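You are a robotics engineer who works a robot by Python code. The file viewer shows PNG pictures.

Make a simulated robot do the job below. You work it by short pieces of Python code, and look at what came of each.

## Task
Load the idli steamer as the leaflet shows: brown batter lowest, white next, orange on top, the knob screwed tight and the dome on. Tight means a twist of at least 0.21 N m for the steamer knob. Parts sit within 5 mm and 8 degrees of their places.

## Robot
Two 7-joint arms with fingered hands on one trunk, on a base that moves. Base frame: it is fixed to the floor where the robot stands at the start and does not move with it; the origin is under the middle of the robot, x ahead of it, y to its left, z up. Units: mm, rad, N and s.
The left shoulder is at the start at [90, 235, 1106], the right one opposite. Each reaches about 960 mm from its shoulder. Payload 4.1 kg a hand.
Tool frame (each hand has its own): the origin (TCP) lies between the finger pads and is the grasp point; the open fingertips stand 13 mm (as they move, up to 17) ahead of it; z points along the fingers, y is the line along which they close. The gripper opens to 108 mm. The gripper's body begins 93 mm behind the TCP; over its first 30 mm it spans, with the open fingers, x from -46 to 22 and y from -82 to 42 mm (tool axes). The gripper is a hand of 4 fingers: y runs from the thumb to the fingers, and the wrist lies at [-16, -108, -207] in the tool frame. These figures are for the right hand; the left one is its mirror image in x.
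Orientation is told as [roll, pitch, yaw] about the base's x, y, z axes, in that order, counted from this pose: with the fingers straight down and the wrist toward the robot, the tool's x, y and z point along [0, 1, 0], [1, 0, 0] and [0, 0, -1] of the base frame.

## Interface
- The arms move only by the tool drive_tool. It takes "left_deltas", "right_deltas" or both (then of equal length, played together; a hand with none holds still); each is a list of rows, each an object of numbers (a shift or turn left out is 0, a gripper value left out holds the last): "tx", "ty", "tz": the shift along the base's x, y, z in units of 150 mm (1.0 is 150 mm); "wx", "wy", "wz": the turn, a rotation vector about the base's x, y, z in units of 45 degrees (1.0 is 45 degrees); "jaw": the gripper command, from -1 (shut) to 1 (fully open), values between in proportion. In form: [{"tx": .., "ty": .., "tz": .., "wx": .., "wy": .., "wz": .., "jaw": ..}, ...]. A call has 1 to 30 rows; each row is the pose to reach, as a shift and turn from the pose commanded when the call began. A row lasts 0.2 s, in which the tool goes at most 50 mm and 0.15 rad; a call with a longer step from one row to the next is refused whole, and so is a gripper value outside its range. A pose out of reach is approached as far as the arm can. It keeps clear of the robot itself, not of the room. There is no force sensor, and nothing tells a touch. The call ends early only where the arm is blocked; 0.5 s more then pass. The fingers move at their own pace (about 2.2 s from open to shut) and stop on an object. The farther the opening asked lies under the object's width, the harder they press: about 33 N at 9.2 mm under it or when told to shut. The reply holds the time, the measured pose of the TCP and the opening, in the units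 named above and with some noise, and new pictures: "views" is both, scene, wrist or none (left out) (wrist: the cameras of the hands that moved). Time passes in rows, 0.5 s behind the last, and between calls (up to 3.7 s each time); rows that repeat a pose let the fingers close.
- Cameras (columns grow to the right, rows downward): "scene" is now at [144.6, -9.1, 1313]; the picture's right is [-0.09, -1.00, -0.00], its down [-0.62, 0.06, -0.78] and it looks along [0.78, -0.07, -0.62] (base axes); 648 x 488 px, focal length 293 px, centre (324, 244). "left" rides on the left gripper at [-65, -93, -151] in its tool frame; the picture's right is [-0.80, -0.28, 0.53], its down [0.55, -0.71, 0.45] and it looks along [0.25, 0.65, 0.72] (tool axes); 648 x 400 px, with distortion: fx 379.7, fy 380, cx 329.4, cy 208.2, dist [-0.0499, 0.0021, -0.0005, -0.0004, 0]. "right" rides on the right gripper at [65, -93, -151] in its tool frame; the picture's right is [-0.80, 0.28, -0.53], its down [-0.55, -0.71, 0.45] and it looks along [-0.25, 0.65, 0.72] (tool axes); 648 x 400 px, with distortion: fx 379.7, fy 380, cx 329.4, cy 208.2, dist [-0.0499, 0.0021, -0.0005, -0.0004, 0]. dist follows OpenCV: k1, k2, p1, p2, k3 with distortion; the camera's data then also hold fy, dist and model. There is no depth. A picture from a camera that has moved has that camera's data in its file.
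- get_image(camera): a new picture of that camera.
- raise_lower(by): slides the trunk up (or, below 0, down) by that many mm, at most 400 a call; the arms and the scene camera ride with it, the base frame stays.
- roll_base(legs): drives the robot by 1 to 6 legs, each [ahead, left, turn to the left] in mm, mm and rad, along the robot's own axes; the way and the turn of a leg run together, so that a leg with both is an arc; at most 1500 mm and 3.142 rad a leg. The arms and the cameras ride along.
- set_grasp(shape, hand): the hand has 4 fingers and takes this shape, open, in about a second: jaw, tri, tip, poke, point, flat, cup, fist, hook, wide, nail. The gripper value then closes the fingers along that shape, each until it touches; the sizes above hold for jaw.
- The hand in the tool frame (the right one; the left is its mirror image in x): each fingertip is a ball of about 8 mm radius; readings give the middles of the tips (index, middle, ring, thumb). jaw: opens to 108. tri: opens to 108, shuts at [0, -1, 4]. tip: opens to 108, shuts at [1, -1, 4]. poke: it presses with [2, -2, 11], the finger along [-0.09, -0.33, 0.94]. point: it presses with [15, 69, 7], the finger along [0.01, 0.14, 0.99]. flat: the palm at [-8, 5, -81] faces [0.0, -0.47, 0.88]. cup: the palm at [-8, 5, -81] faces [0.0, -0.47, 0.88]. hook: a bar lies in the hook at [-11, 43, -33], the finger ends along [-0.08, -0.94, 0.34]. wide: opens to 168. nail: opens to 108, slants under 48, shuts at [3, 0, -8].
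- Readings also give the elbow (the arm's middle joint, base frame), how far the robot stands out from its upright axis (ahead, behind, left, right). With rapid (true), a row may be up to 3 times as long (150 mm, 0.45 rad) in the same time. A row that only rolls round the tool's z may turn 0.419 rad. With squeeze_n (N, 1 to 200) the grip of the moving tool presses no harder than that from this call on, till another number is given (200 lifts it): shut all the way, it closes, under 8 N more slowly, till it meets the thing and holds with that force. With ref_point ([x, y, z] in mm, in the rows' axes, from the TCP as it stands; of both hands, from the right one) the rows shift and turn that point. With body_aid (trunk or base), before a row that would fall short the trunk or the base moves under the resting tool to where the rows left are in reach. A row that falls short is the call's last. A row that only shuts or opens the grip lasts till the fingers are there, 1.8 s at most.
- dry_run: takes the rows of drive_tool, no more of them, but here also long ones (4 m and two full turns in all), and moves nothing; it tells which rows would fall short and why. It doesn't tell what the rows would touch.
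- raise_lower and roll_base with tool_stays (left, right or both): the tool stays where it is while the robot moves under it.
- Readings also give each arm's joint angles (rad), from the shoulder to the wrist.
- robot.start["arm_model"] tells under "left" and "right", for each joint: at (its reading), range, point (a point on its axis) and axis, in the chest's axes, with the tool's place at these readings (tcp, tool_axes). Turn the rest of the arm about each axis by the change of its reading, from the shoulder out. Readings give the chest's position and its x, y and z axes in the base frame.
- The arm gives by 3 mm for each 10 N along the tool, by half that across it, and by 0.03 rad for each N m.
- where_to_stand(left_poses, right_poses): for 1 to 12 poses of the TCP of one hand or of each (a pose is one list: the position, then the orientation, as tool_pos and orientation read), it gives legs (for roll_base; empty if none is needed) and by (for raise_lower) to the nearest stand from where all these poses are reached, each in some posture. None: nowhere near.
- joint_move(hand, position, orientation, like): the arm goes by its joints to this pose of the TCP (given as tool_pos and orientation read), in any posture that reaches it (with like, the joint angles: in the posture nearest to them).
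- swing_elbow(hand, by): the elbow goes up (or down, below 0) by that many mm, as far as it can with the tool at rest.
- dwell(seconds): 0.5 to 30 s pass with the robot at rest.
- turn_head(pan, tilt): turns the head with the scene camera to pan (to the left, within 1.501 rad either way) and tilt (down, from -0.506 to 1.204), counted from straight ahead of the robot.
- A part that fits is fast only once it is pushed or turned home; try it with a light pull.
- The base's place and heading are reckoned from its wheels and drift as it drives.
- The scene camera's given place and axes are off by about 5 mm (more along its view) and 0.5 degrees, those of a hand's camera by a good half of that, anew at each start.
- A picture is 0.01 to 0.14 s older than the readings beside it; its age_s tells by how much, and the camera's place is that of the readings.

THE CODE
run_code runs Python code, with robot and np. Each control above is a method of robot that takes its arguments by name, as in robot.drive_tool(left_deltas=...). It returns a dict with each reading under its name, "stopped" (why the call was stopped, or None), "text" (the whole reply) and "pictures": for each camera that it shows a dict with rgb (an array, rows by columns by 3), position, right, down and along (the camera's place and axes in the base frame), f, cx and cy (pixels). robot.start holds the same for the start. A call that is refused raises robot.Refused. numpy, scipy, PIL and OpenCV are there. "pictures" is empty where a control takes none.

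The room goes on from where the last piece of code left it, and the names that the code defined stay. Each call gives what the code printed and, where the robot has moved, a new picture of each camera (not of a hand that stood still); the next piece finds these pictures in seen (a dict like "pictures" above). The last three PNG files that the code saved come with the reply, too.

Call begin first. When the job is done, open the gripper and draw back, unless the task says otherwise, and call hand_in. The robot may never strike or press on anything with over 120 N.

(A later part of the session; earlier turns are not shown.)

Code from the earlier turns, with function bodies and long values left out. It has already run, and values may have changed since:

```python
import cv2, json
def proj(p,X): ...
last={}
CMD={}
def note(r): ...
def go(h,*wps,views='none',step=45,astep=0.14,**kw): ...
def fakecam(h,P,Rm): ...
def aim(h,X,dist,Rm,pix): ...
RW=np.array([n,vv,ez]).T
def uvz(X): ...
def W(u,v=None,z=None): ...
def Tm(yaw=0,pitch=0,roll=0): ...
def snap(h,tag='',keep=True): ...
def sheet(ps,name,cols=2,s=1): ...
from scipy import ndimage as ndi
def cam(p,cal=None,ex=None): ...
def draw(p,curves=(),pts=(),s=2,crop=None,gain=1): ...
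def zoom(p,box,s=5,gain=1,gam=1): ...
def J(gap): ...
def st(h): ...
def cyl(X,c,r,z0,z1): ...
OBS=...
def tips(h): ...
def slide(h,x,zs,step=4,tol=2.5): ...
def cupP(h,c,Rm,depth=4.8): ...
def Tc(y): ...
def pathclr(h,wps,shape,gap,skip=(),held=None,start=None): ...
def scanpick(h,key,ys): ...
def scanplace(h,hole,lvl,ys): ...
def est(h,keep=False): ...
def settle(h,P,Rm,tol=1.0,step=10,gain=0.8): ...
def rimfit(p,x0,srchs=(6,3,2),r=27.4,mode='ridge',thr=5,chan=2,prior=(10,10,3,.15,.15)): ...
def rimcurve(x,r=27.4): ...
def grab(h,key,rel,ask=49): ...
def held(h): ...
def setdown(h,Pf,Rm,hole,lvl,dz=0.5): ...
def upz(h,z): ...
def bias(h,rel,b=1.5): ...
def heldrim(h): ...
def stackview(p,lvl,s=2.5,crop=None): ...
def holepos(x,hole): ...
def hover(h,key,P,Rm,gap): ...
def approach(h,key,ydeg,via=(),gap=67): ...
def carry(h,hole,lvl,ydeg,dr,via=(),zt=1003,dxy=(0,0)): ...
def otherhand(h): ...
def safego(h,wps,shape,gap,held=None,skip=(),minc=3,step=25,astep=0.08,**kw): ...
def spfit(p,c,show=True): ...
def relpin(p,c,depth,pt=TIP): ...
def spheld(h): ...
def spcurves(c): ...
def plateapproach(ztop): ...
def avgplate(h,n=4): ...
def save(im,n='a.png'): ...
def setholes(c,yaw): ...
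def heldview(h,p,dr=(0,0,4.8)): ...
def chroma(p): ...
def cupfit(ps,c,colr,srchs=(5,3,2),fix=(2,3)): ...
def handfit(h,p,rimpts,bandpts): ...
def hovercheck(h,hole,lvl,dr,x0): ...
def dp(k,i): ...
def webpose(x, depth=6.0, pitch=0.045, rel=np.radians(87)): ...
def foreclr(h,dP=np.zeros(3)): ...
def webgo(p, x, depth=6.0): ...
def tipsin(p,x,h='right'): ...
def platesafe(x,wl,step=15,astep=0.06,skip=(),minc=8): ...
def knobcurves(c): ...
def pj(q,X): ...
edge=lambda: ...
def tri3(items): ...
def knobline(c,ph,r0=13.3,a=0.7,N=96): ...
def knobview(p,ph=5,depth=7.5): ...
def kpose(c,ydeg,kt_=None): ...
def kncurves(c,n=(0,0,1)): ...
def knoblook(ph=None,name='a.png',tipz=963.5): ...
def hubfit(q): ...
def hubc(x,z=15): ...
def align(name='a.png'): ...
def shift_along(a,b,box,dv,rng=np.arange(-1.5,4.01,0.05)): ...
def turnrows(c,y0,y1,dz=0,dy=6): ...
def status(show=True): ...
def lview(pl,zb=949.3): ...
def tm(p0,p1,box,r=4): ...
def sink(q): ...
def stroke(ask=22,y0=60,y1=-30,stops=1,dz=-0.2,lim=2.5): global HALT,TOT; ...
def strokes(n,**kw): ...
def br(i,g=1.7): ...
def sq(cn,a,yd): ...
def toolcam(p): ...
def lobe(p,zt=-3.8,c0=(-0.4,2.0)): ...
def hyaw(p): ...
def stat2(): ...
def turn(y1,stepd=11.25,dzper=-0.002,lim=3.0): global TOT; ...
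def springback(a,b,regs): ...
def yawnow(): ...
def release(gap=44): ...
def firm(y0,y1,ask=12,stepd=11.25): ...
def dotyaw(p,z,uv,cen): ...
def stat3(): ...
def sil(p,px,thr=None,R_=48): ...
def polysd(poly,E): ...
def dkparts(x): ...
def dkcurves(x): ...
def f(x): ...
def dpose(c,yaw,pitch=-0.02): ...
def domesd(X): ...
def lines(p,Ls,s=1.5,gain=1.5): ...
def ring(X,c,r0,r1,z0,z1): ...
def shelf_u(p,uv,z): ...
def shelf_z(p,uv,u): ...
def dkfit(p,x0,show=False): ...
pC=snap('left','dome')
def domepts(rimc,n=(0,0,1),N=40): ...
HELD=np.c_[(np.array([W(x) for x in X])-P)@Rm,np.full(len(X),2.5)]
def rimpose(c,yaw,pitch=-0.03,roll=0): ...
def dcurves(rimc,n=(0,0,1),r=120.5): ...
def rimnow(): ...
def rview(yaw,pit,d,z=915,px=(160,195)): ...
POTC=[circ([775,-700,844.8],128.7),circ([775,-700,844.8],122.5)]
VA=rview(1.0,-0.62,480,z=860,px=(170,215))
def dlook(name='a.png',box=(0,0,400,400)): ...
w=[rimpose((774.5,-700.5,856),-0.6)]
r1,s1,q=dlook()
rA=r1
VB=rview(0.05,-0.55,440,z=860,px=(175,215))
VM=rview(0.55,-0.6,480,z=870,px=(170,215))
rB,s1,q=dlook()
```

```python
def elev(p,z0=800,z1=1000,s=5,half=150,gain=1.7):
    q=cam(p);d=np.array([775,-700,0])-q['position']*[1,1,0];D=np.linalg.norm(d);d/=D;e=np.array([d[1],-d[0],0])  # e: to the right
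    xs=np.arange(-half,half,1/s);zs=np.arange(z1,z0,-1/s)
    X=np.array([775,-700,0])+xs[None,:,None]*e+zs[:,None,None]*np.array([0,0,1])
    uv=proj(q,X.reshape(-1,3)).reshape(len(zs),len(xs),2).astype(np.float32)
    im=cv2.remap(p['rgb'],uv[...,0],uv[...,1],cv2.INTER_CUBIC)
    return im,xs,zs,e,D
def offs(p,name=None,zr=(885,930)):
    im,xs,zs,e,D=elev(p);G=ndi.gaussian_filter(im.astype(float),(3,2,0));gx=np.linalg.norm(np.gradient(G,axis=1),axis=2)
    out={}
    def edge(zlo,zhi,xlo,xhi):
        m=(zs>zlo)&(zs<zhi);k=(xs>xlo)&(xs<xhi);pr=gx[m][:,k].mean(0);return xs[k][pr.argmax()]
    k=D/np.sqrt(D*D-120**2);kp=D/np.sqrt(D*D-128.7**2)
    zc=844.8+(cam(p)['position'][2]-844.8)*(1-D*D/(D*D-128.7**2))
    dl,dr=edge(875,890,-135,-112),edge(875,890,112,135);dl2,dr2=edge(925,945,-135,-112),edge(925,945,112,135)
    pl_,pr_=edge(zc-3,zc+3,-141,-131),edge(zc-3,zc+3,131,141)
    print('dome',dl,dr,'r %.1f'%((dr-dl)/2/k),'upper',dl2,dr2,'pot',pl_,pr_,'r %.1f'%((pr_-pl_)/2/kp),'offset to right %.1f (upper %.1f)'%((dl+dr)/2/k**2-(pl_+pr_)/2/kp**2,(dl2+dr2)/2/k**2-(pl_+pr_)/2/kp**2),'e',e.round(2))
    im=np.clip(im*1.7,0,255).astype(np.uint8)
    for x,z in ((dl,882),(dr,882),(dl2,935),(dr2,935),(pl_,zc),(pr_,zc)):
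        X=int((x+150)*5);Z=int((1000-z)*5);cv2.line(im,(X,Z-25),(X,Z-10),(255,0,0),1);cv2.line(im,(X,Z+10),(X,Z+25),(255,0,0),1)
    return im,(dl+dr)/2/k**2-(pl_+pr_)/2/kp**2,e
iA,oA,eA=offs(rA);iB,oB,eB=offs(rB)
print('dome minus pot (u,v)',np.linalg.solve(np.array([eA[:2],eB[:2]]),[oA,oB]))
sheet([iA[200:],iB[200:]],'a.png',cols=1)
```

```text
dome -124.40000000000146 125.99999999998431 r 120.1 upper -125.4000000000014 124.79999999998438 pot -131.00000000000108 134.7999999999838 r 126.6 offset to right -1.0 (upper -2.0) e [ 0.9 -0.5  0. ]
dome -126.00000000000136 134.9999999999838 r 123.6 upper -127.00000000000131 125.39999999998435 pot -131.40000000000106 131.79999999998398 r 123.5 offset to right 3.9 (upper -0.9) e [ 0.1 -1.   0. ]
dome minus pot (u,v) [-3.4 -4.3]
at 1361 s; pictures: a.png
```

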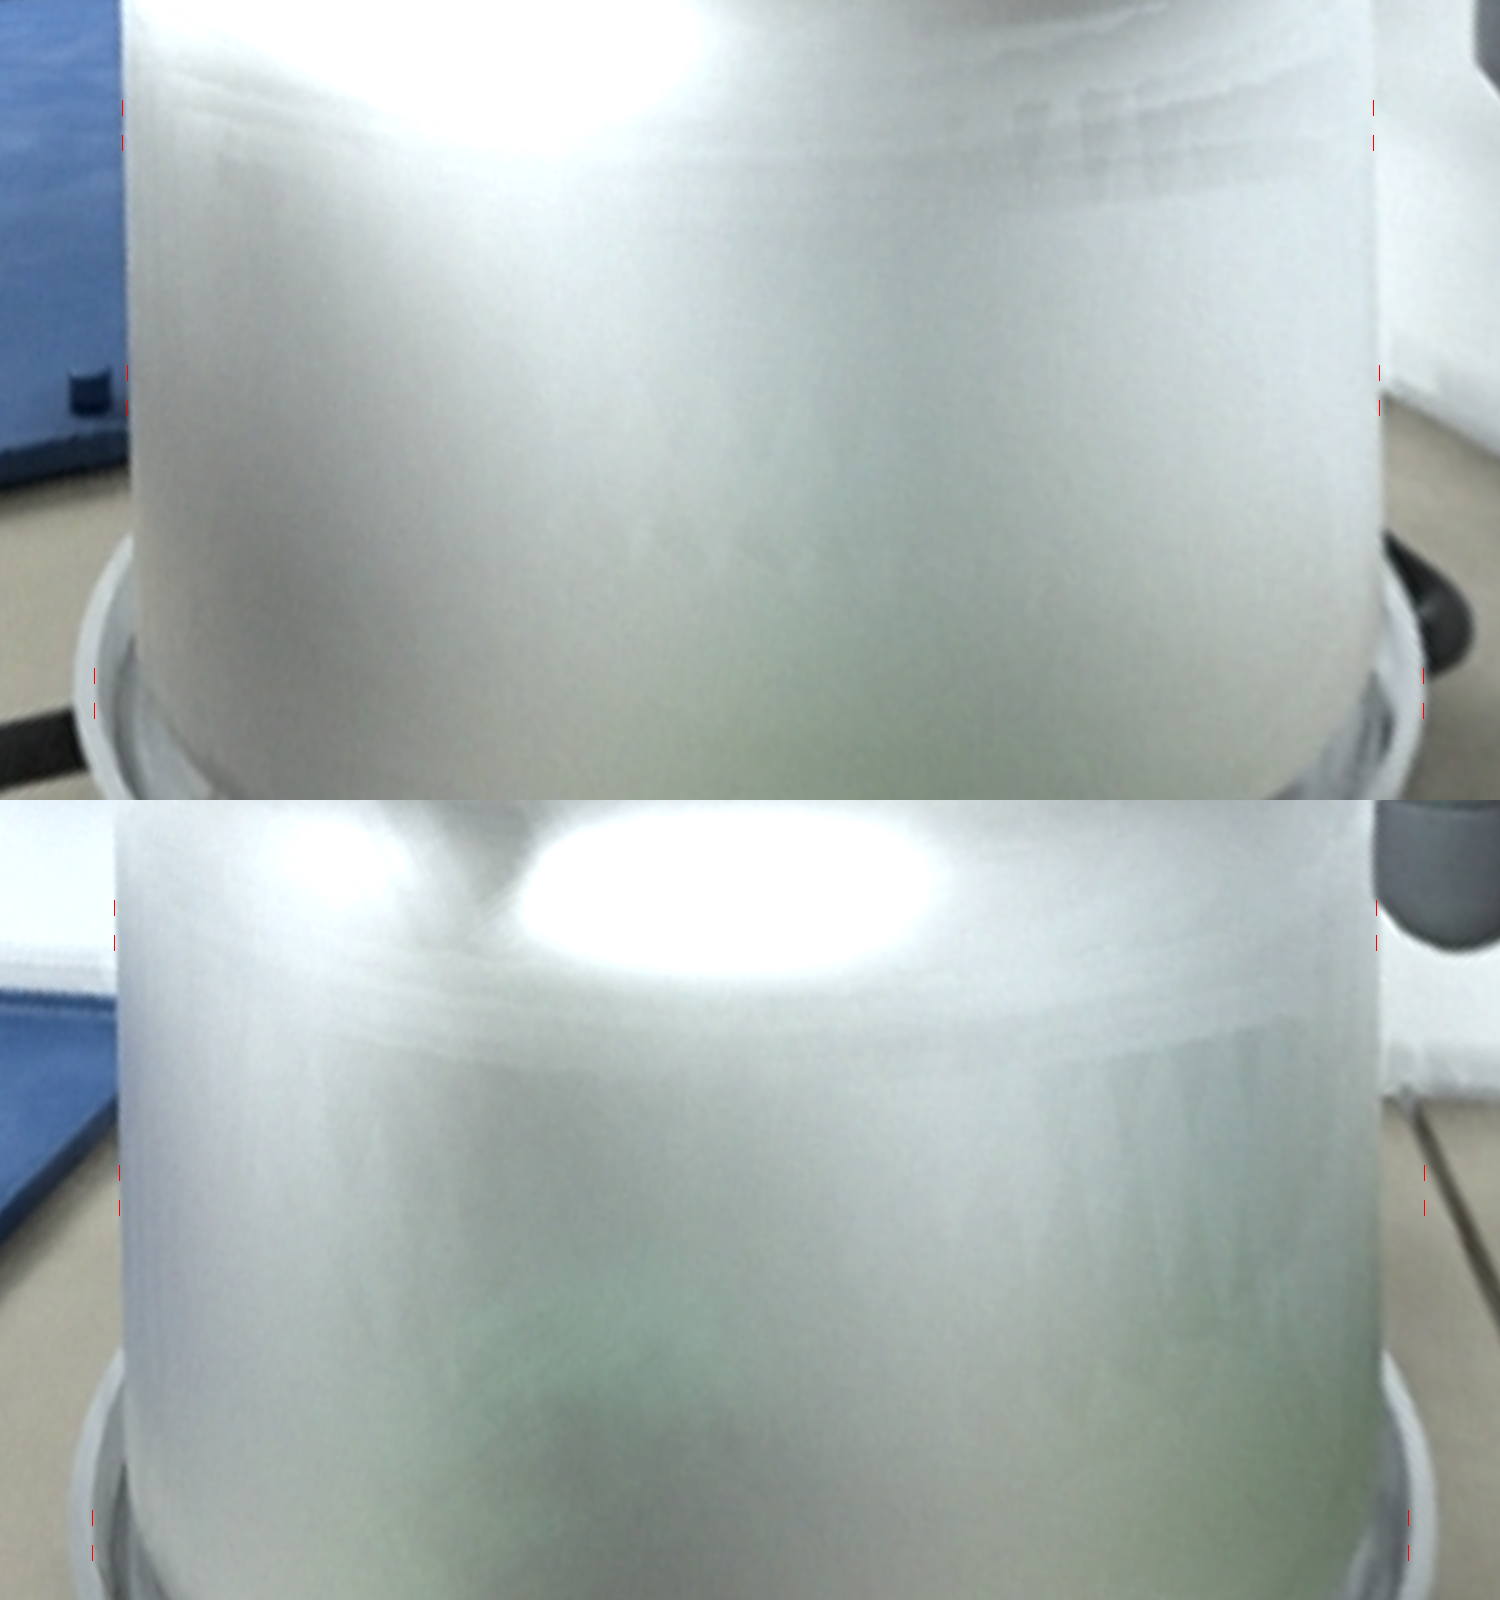

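```python
RC=np.array([774.5-1.8,-700.5,850.])
go('left',rimpose(RC,-0.6,-0.01),step=2,astep=0.005);note(robot.dwell(seconds=1.5))
rB=snap('right','dome');q=snap('left','dome');print(tm(pC,q,(300,235,350,305)),last['left_finger_gap'],rimnow())
def ruler(im):
    im=im.copy()
    for x in range(0,1500,10): cv2.line(im,(x,0),(x,10 if x%50 else 20),(255,255,0),1)
    return im
im=np.clip(elev(rB)[0]*1.7,0,255).astype(np.uint8);save(im[200:])
```

```text
(array([-0.4,  0.2]), 0.7632595300674438) 27.7 [ 772.6 -701.   850.3]
at 1364 s; pictures: scene, left, a.png
```

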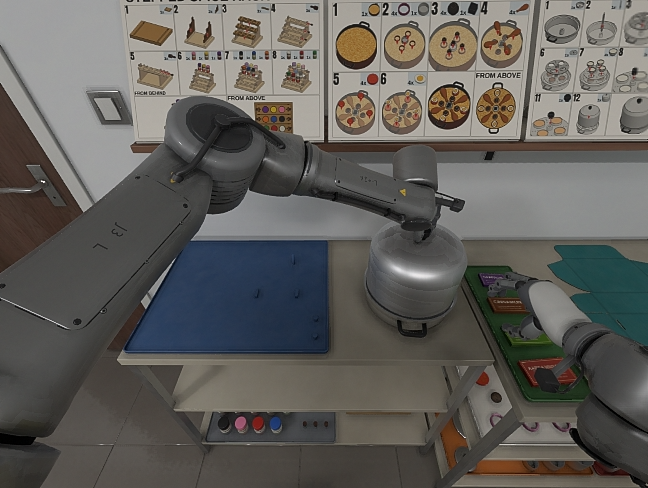

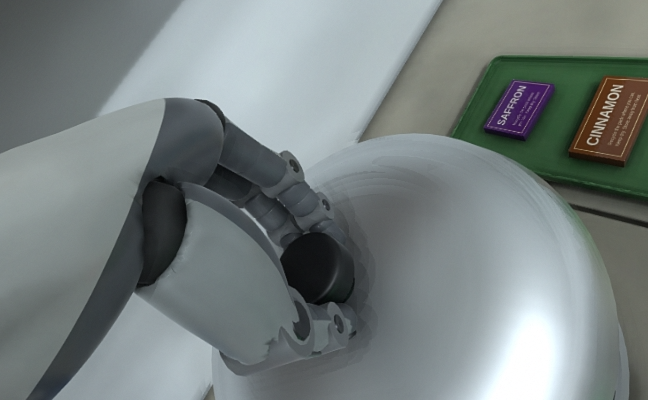

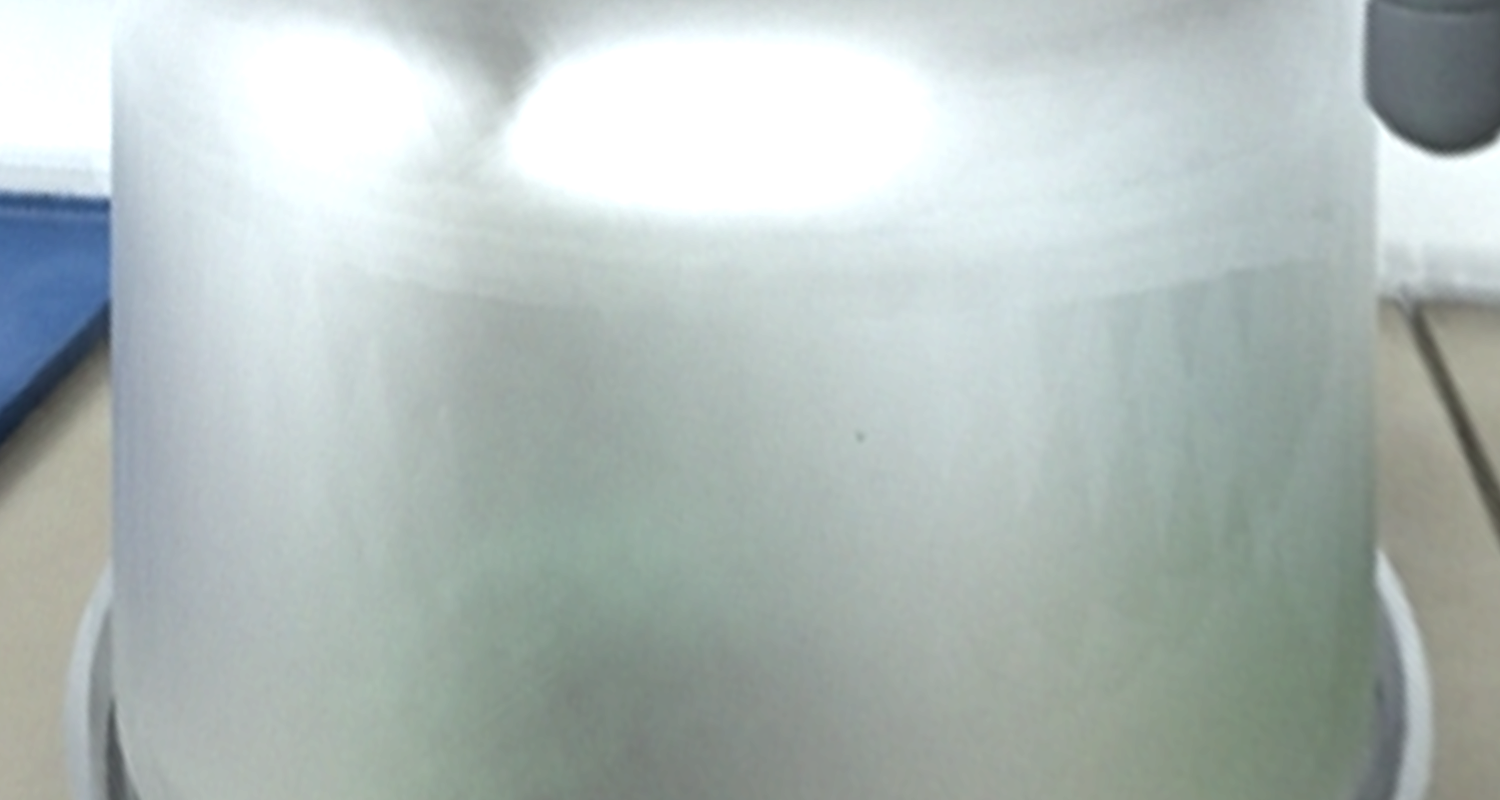

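```python
RC+=[0,-0.8,0]
go('left',rimpose(RC,-0.6,-0.01),step=2,astep=0.005)
safego('right',[VM,VA],'tri',50,minc=25)
rA=snap('right','dome');im=np.clip(elev(rA)[0]*1.7,0,255).astype(np.uint8);save(im[200:]);print(rimnow())
save(zoom(rA,(10,120,290,340),6,gain=1.7),'b.png')
```

```text
path clr [('domez', 67.8), ('p3', 130.7), ('hand', 134.5)]
every row is in reach
[ 773.1 -702.5  850.4]
at 1368 s; pictures: scene, right, a.png, b.png
```

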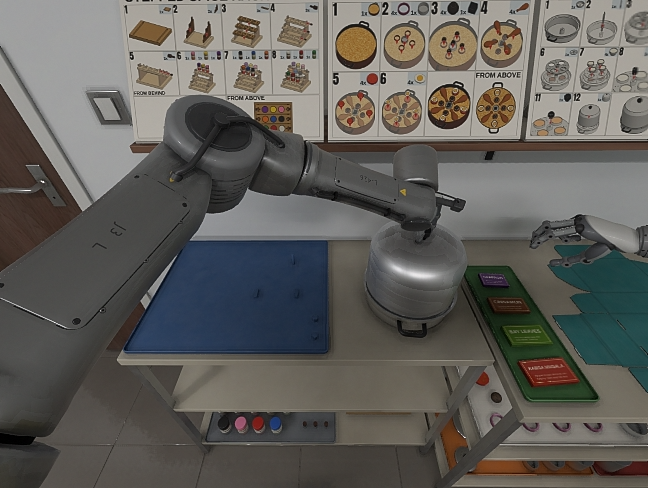

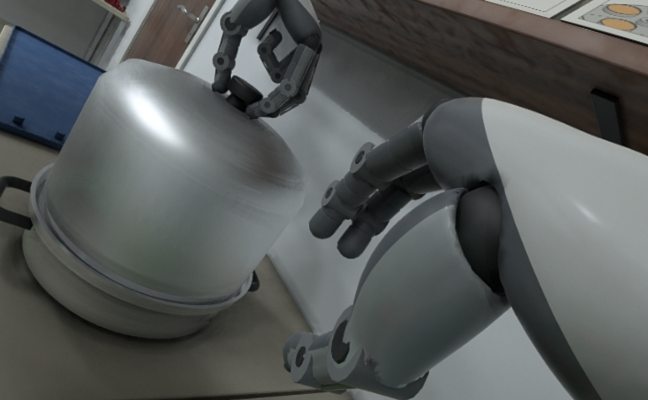

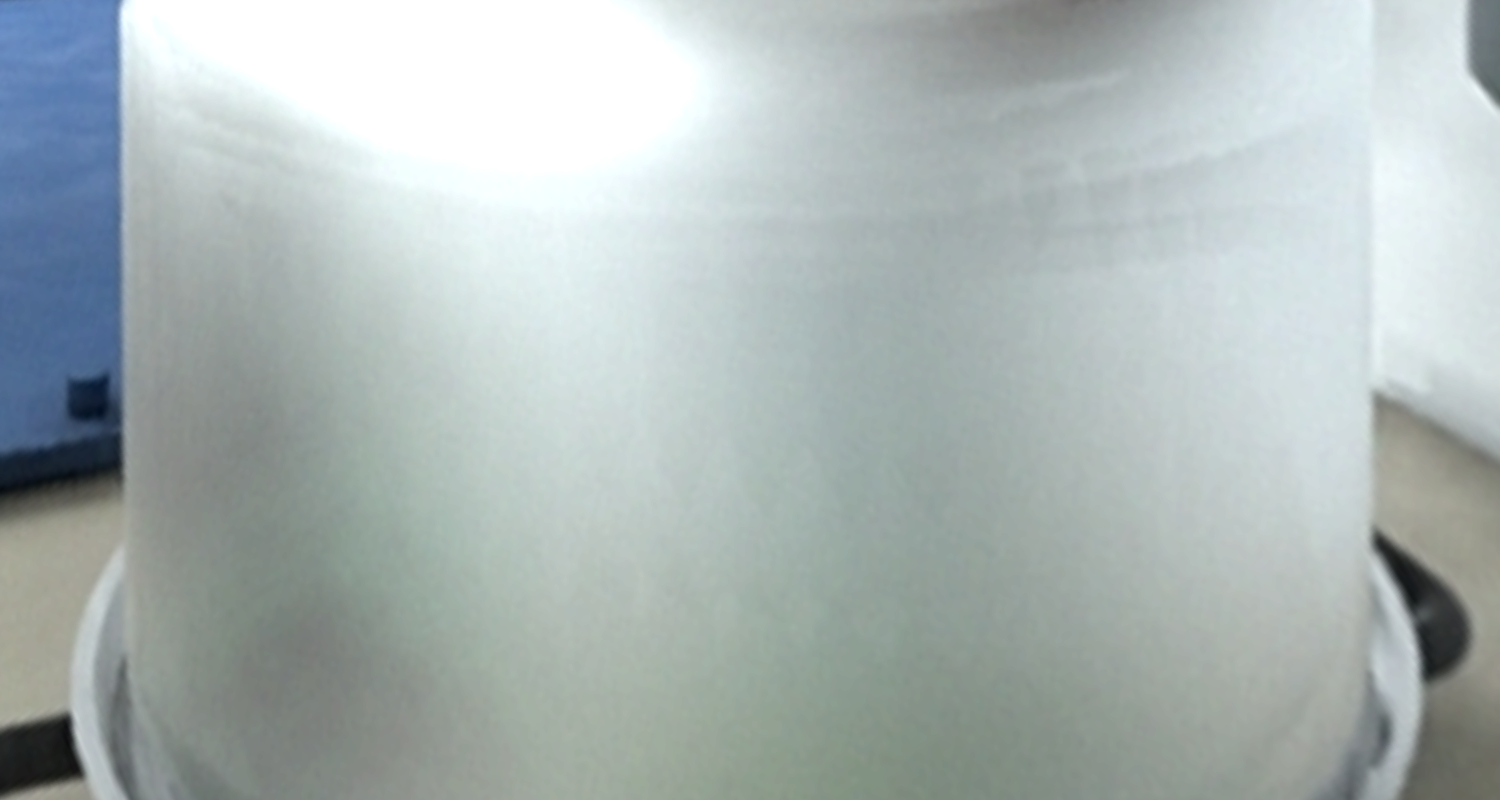

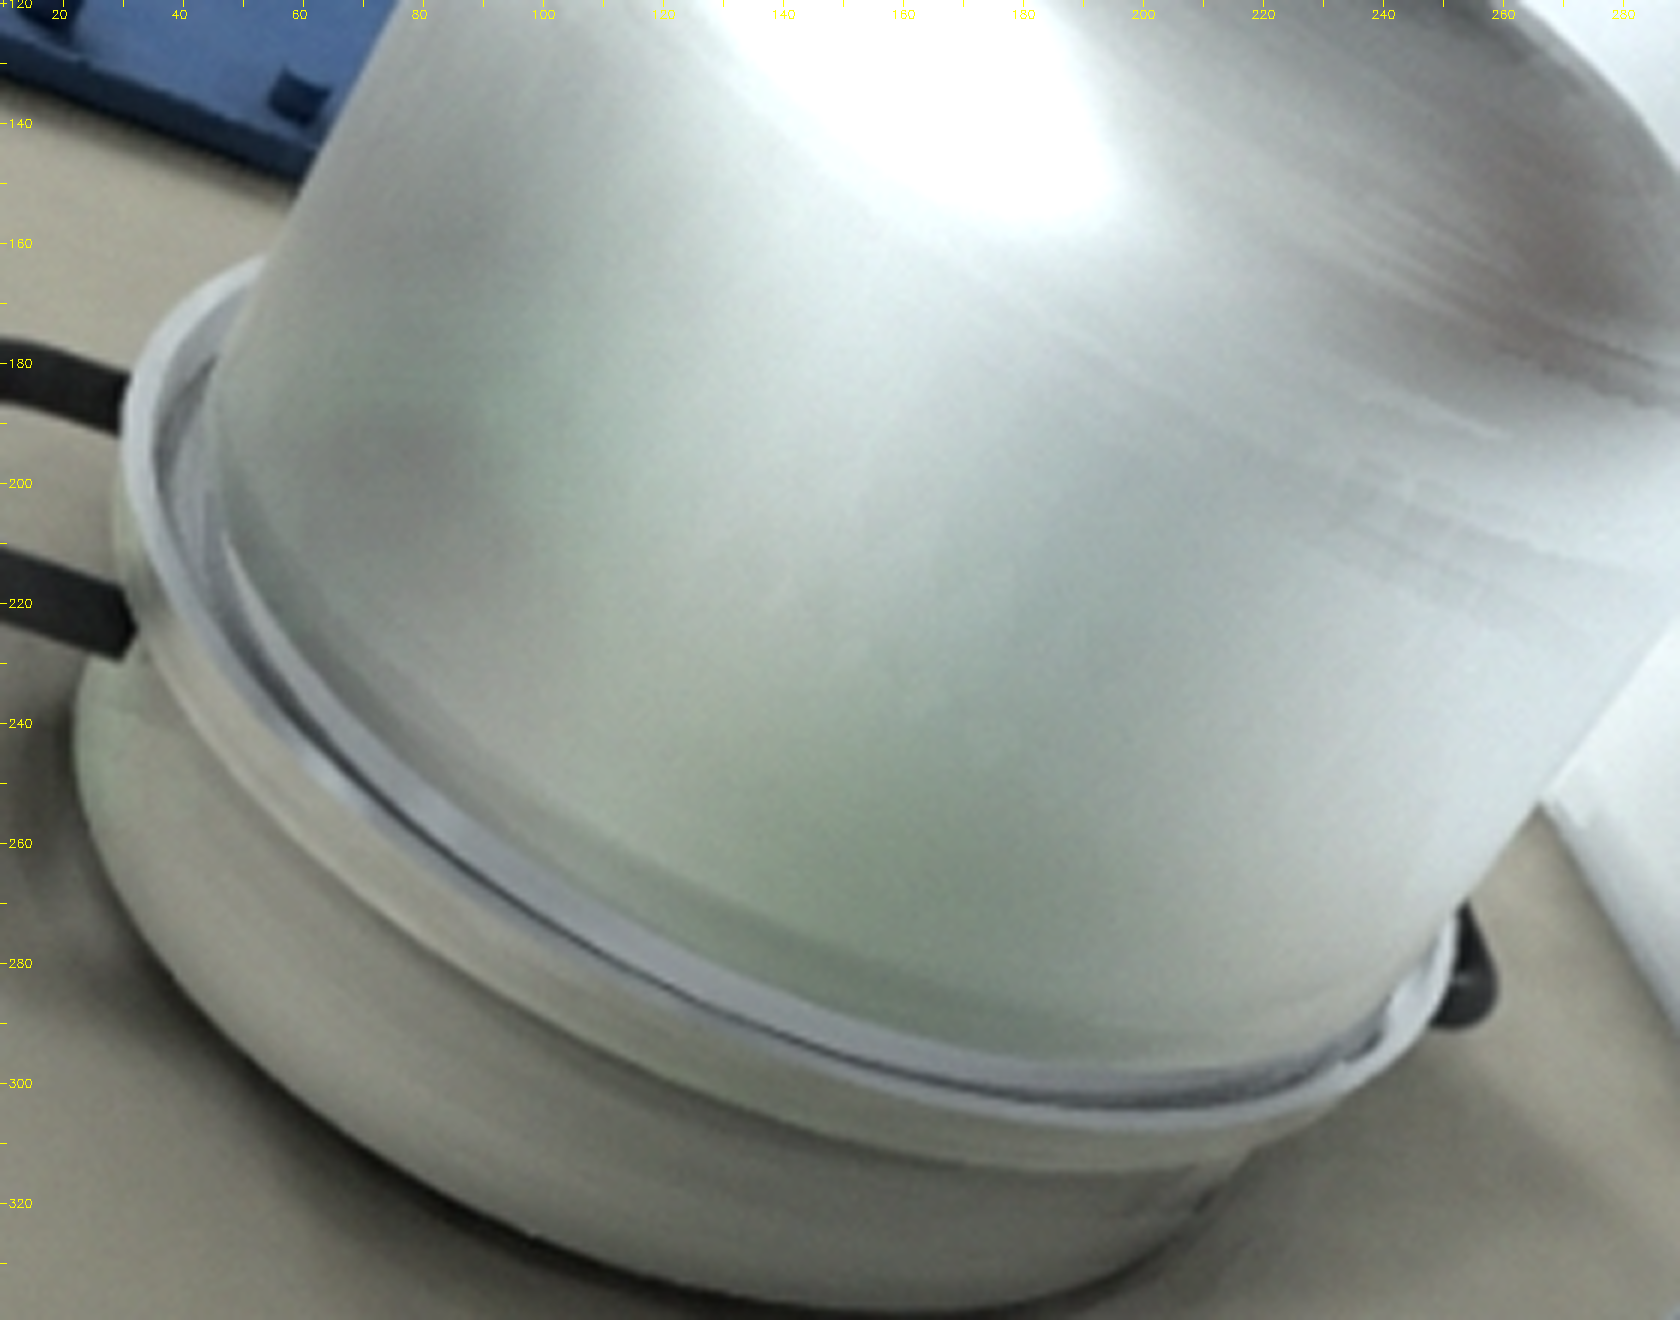

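```python
q0=snap('left','dome');r0=snap('right','dome')
def dstep(z):
    RC[2]=z;go('left',rimpose(RC,-0.6,-0.01),step=1.5);note(robot.dwell(seconds=0.5))
    q=snap('left','dome');r=snap('right','dome')
    print(z,'rim',rimnow(),'in hand: knob',tm(q0,q,(300,235,350,305),r=7)[0],'body',tm(q0,q,(380,122,480,150),r=7)[0],tm(q0,q,(560,215,612,290),r=7)[0],'| side: shoulder',tm(r0,r,(105,54,150,74),r=18)[0],'knob',tm(r0,r,(228,72,262,100),r=18)[0],last['left_finger_gap'])
    return q,r
for z in (845,841,838): q,r=dstep(z)
save(zoom(r,(10,120,290,340),6,gain=1.7),'b.png')
```

```text
845 rim [ 773.3 -702.3  845.3] in hand: knob [0.4 0.1] body [-1.1 -1.8] [ 1.4 -2.1] | side: shoulder [-2.5  2.5] knob [-3.4  2.8] 26.7
841 rim [ 773.5 -701.8  843.2] in hand: knob [0.5 0. ] body [-2.1 -2.4] [ 0.8 -3.8] | side: shoulder [-3.9  6.2] knob [-4.5  6.2] 26.6
838 rim [ 773.4 -701.6  839. ] in hand: knob [0.2 0.1] body [-4.2 -3.1] [ 0.1 -6.2] | side: shoulder [-4.9  8. ] knob [-6.4  8.4] 27.2
at 1373 s; pictures: scene, left, b.png
```

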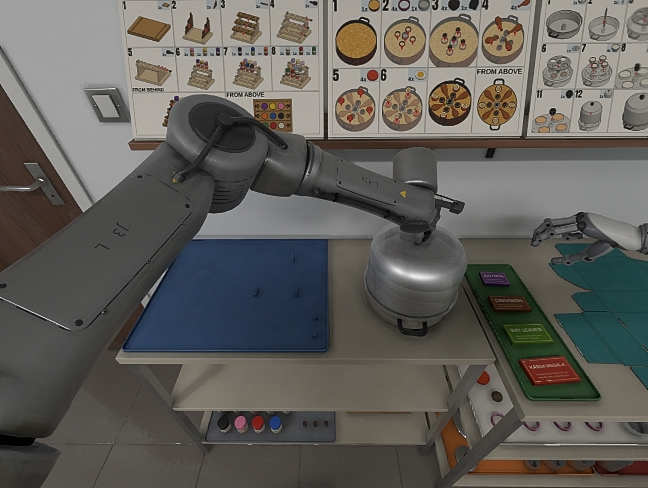

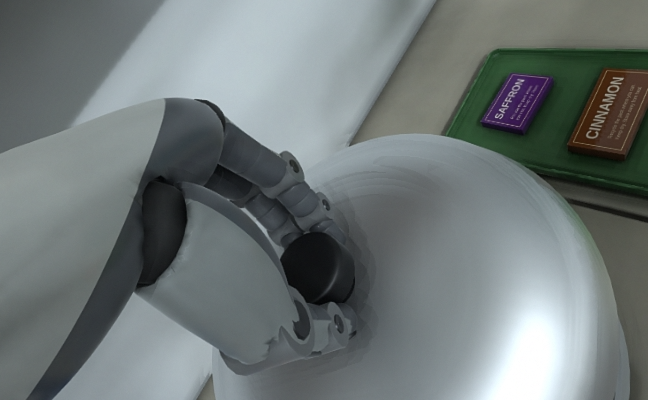

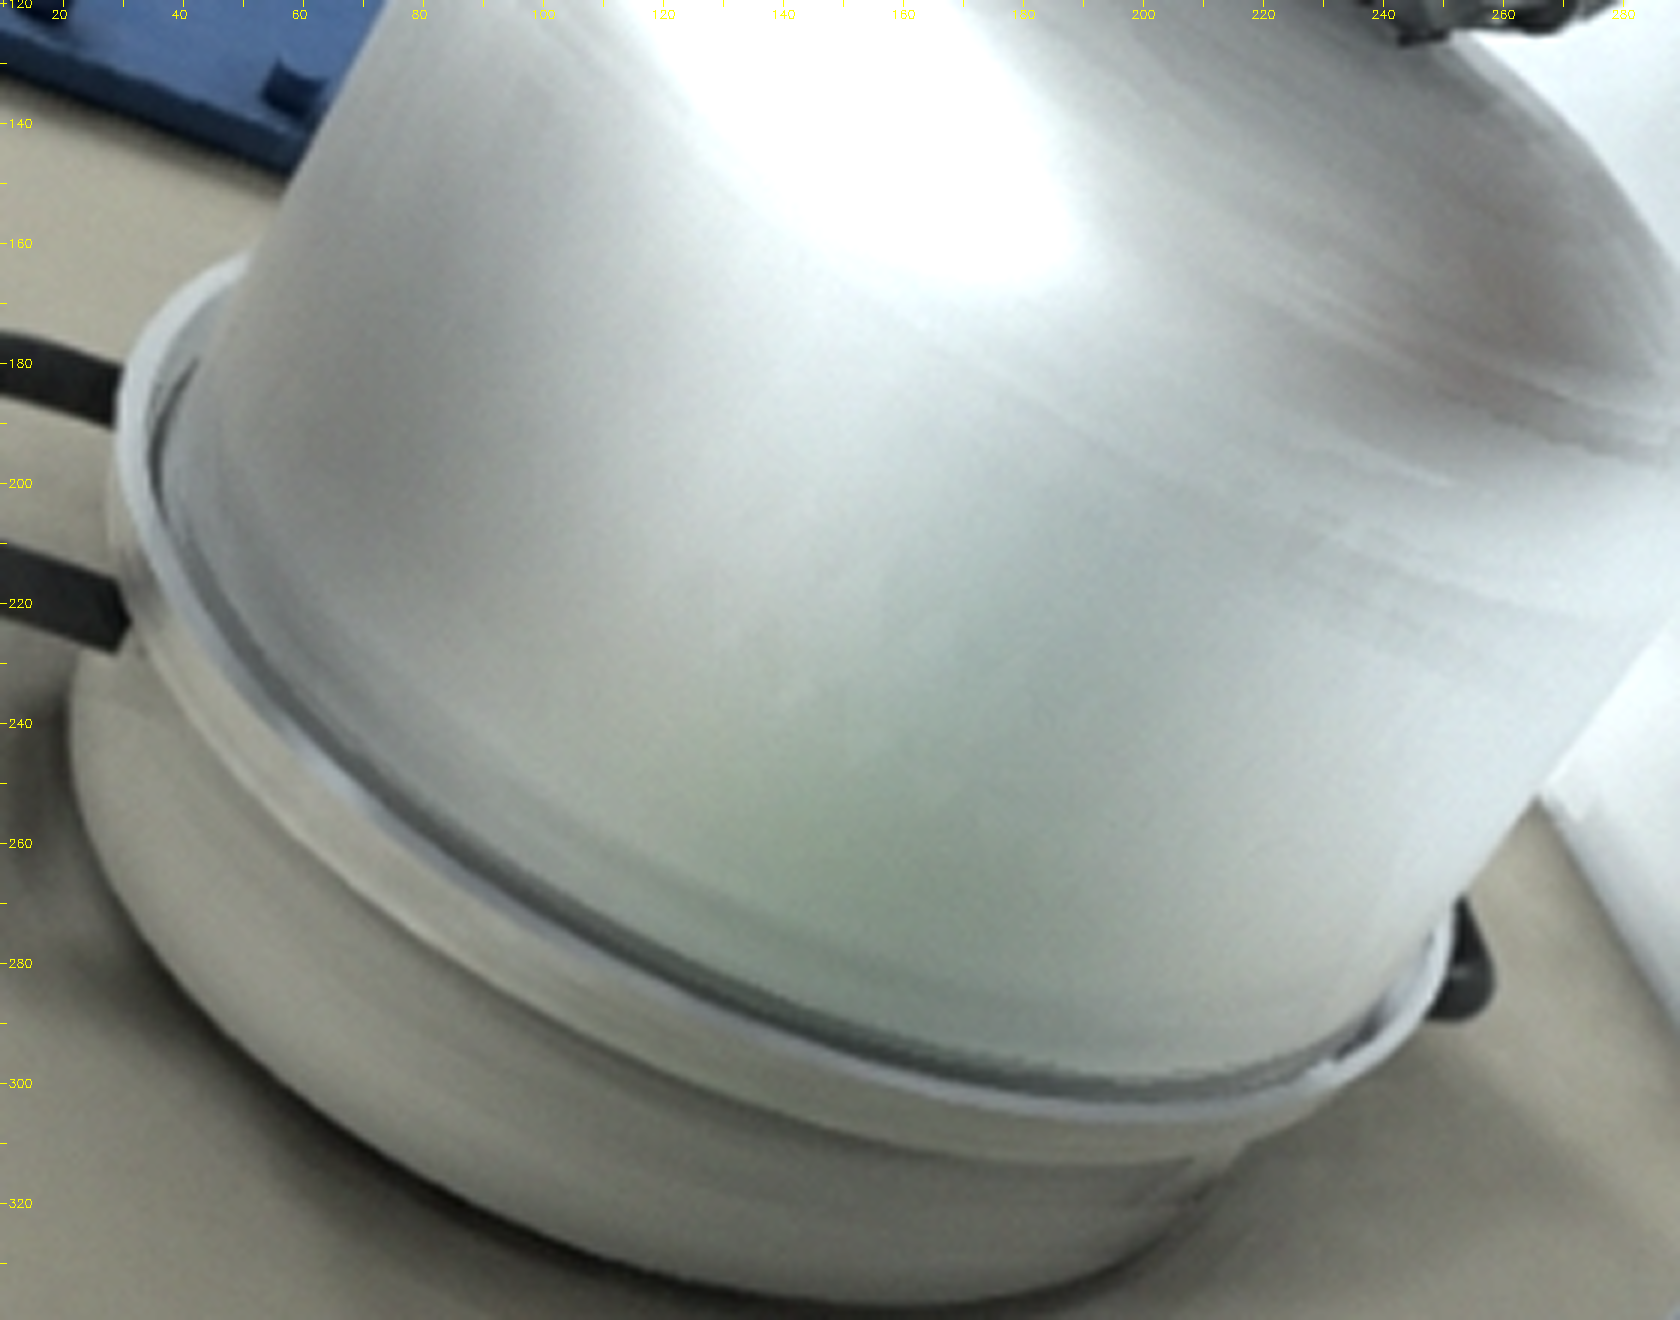

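```python
def dstep(z):
    RC[2]=z;go('left',rimpose(RC,-0.6,-0.01),step=1.0);note(robot.dwell(seconds=0.5))
    q=snap('left','dome');r=snap('right','dome');bg=tm(r0,r,(2,172,40,235),r=2)[0] if False else tm(r0,r,(8,174,42,232),r=6)[0]
    print(z,'rim',rimnow(),'in hand: knob',tm(q0,q,(300,235,350,305),r=7)[0],'| side: knob',tm(r0,r,(228,72,262,100),r=20)[0]-bg,'hand',tm(r0,r,(215,25,245,65),r=20)[0]-bg,'bg',bg,last['left_finger_gap'])
    return q,r
for z in (838,836,834,832): q,r=dstep(z)
sheet([zoom(p,(195,40,315,150),6,gain=1.9) for p in (r0,r)],'a.png')
save(zoom(r,(10,120,290,340),6,gain=1.7),'b.png')
```

```text
838 rim [ 773.1 -701.9  839. ] in hand: knob [0.5 0.2] | side: knob [-5.5  9.5] hand [-5.4 10.1] bg [-1.1 -1.1] 26.8
836 rim [ 773.3 -702.7  837.8] in hand: knob [-0.2  0.2] | side: knob [-6.1 10.4] hand [-6.5 11. ] bg [-1.  -1.1] 27.5
834 rim [ 773.1 -701.9  837.4] in hand: knob [-0.2 -0.2] | side: knob [-6.2 10.6] hand [-6.6 11.2] bg [-0.9 -0.9] 27.6
832 rim [ 773.  -702.2  837.4] in hand: knob [-0.2 -0.1] | side: knob [-6.4 10.8] hand [-6.8 11.5] bg [-0.5 -0.5] 27.8
at 1379 s; pictures: scene, a.png, b.png
```

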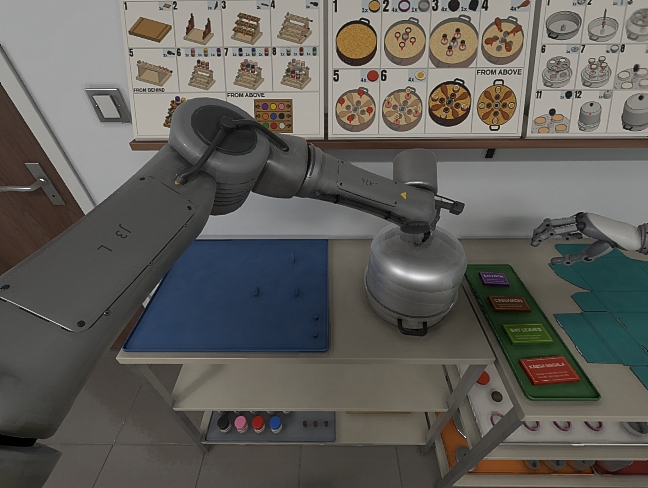

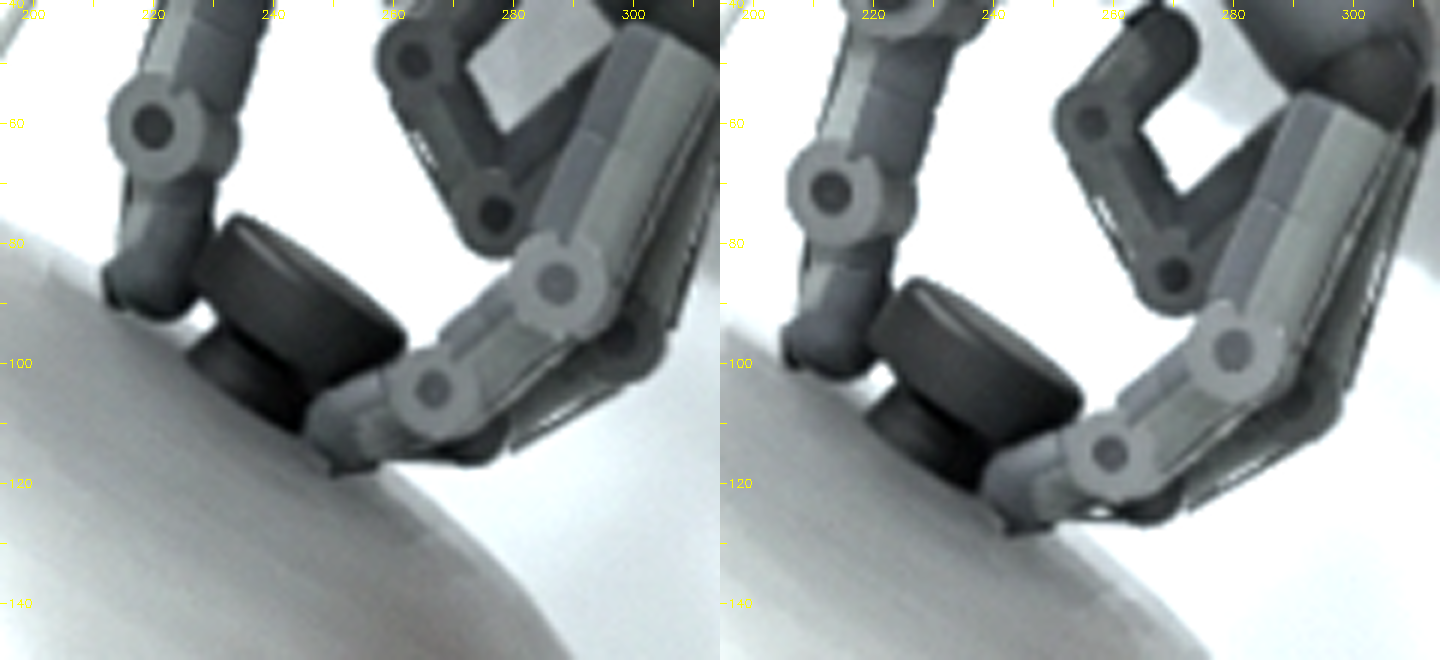

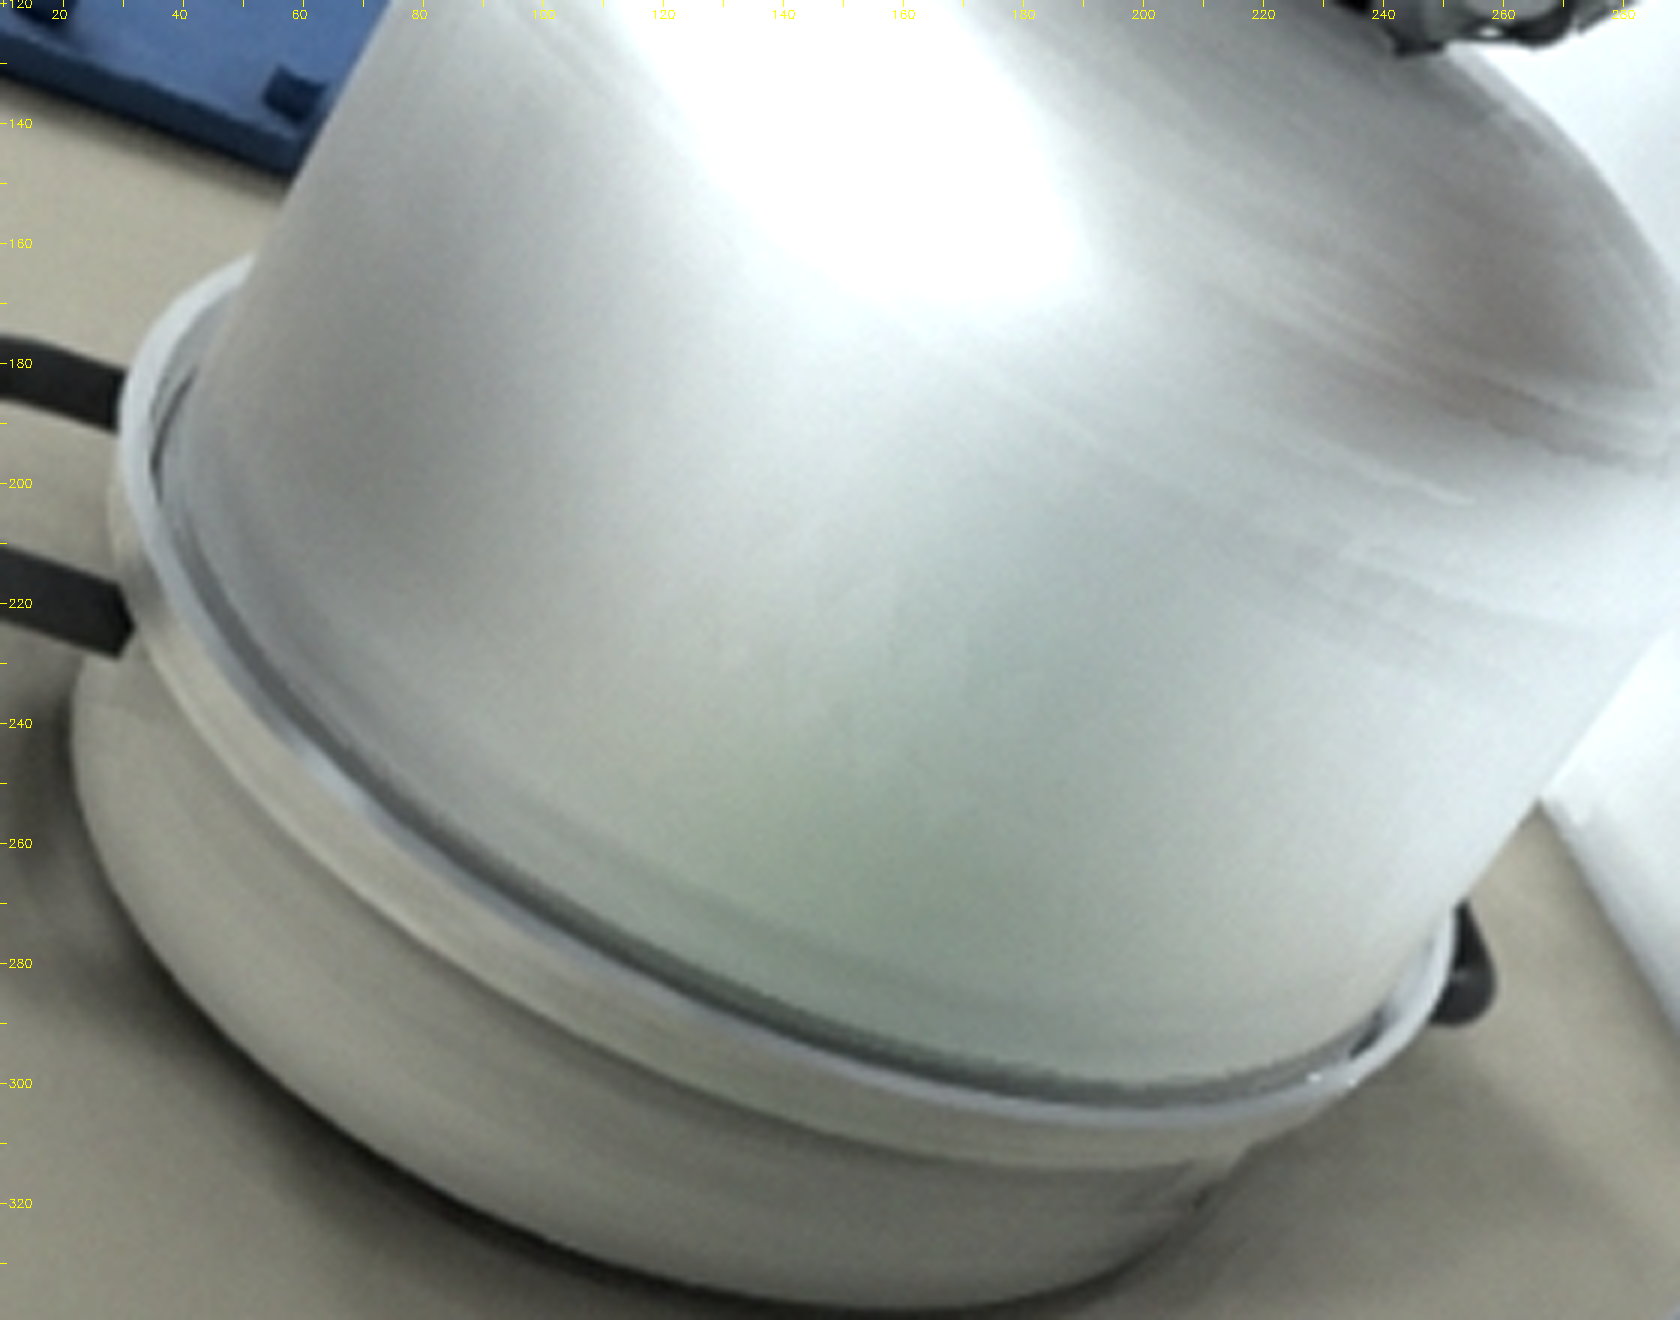

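```python
RC[2]=836;go('left',rimpose(RC,-0.6,-0.01),step=2)
go('left',(None,None,J(36)));go('left',(None,None,J(62)));note(robot.dwell(seconds=0.5));print(last['left_finger_gap'],tips('left'))
r=snap('right','dome');bg=tm(r0,r,(8,174,42,232),r=6)[0];print('knob',tm(r0,r,(232,74,260,96),r=20)[0]-bg)
del OBS['domez']
def domesd(X):
    r=np.hypot(X[:,0]-775,X[:,1]+700);top=996.5-0.0017*np.minimum(r,125)**2
    return np.minimum(np.maximum(X[:,2]-top,r-121),cyl(X,(775,-700),18.9,996,1022))
OBS['dome']=domesd
P,Rm=CMD['left']
safego('left',[(P+RW@[0,0,45],Rm),(P+RW@[-50,60,75],Rm)],'tri',62,minc=1,step=10)
sheet([zoom(p,(195,40,315,150),6,gain=1.9) for p in (r,snap('right','dome'))],'a.png')
```

```text
61.4 [[ 798.9 -730.2 1006. ]
 [ 810.5 -716.2 1005.2]
 [ 781.  -674.  1069.5]
 [ 743.3 -676.  1006.5]]
knob [-6.1 10.9]
path clr [('dome', 10.7), ('knob', 36.9), ('shelf', 39.6)]
every row is in reach
at 1386 s; pictures: scene, left, a.png
```

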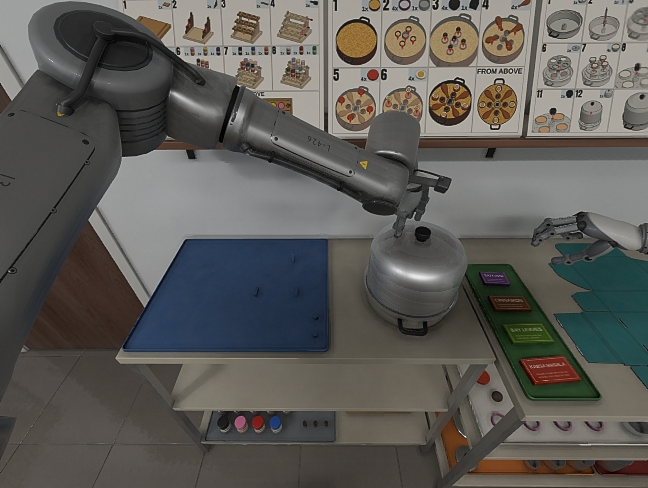

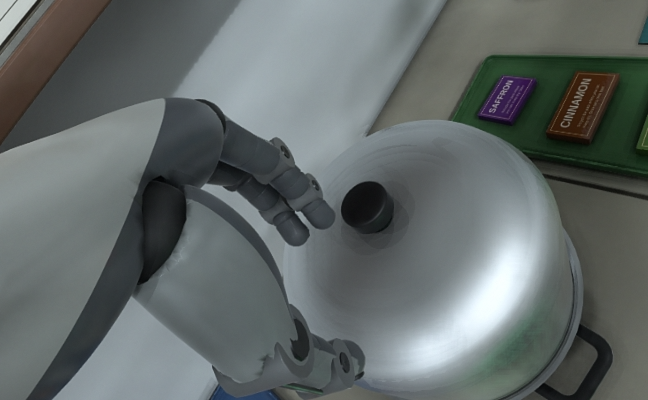

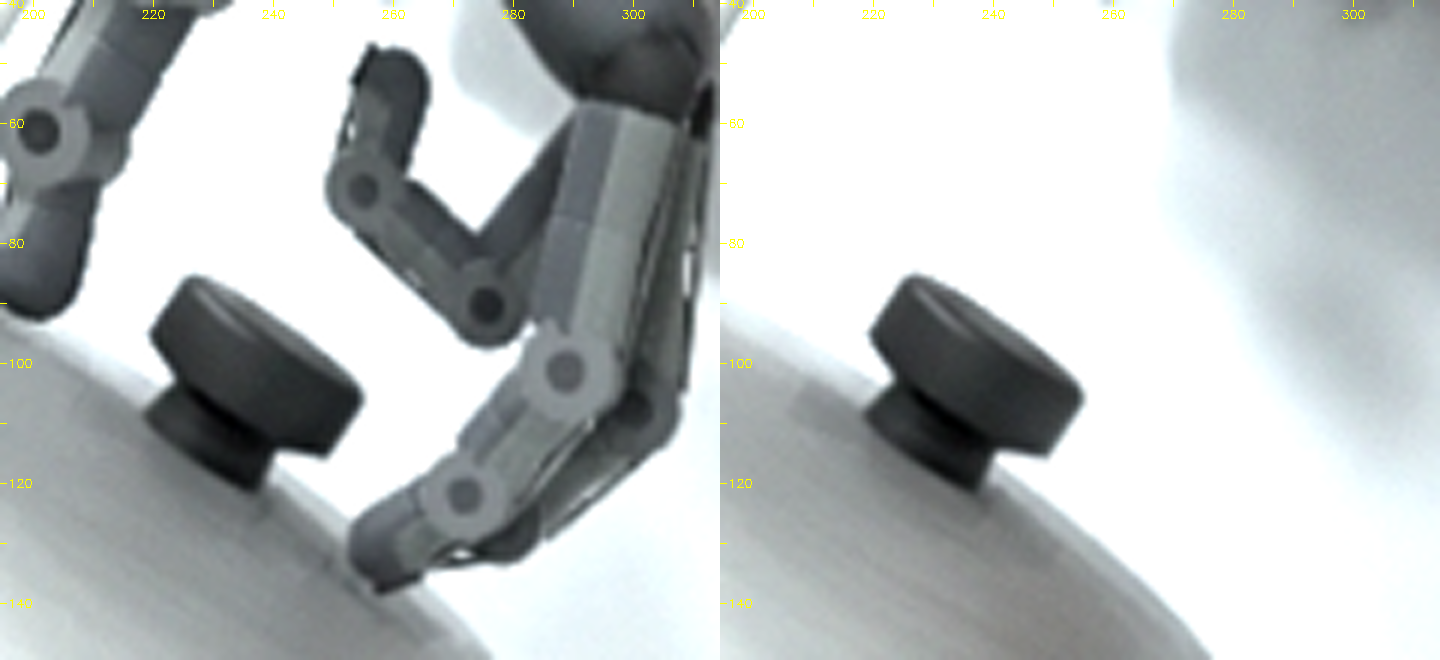

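```python
Rm=Tm(-0.95,-0.6);PL2=(aim('left',W(775,-700,870),480,Rm,(490,215)),Rm);print(uvz(PL2[0]))
safego('left',[(W(700,-500,1085),Tm(-0.7,-0.25)),PL2],'tri',62,minc=20)
lA=snap('left','final');rA=snap('right','final')
dk2=np.array([775,-700,1021.5,18.9,13.7,11,12.5])
C_=dcurves([775,-700,835],r=120)[1:]+POTC+dkcurves(dk2)
sheet([draw(lA,C_,[],2.4,(300,0,648,400),gain=1.4),draw(rA,C_,[],2.4,(0,0,350,400),gain=1.4)],'a.png')
sheet([np.clip(elev(p,790,1040)[0]*1.6,0,255).astype(np.uint8)[::2,::2] for p in (lA,rA)],'b.png')
```

```text
[ 703.3 -424.8 1015.7]
path clr [('dome', 56.1), ('shelf', 65.1), ('knob', 102.4)]
every row is in reach
at 1389 s; pictures: scene, left, a.png, b.png
```

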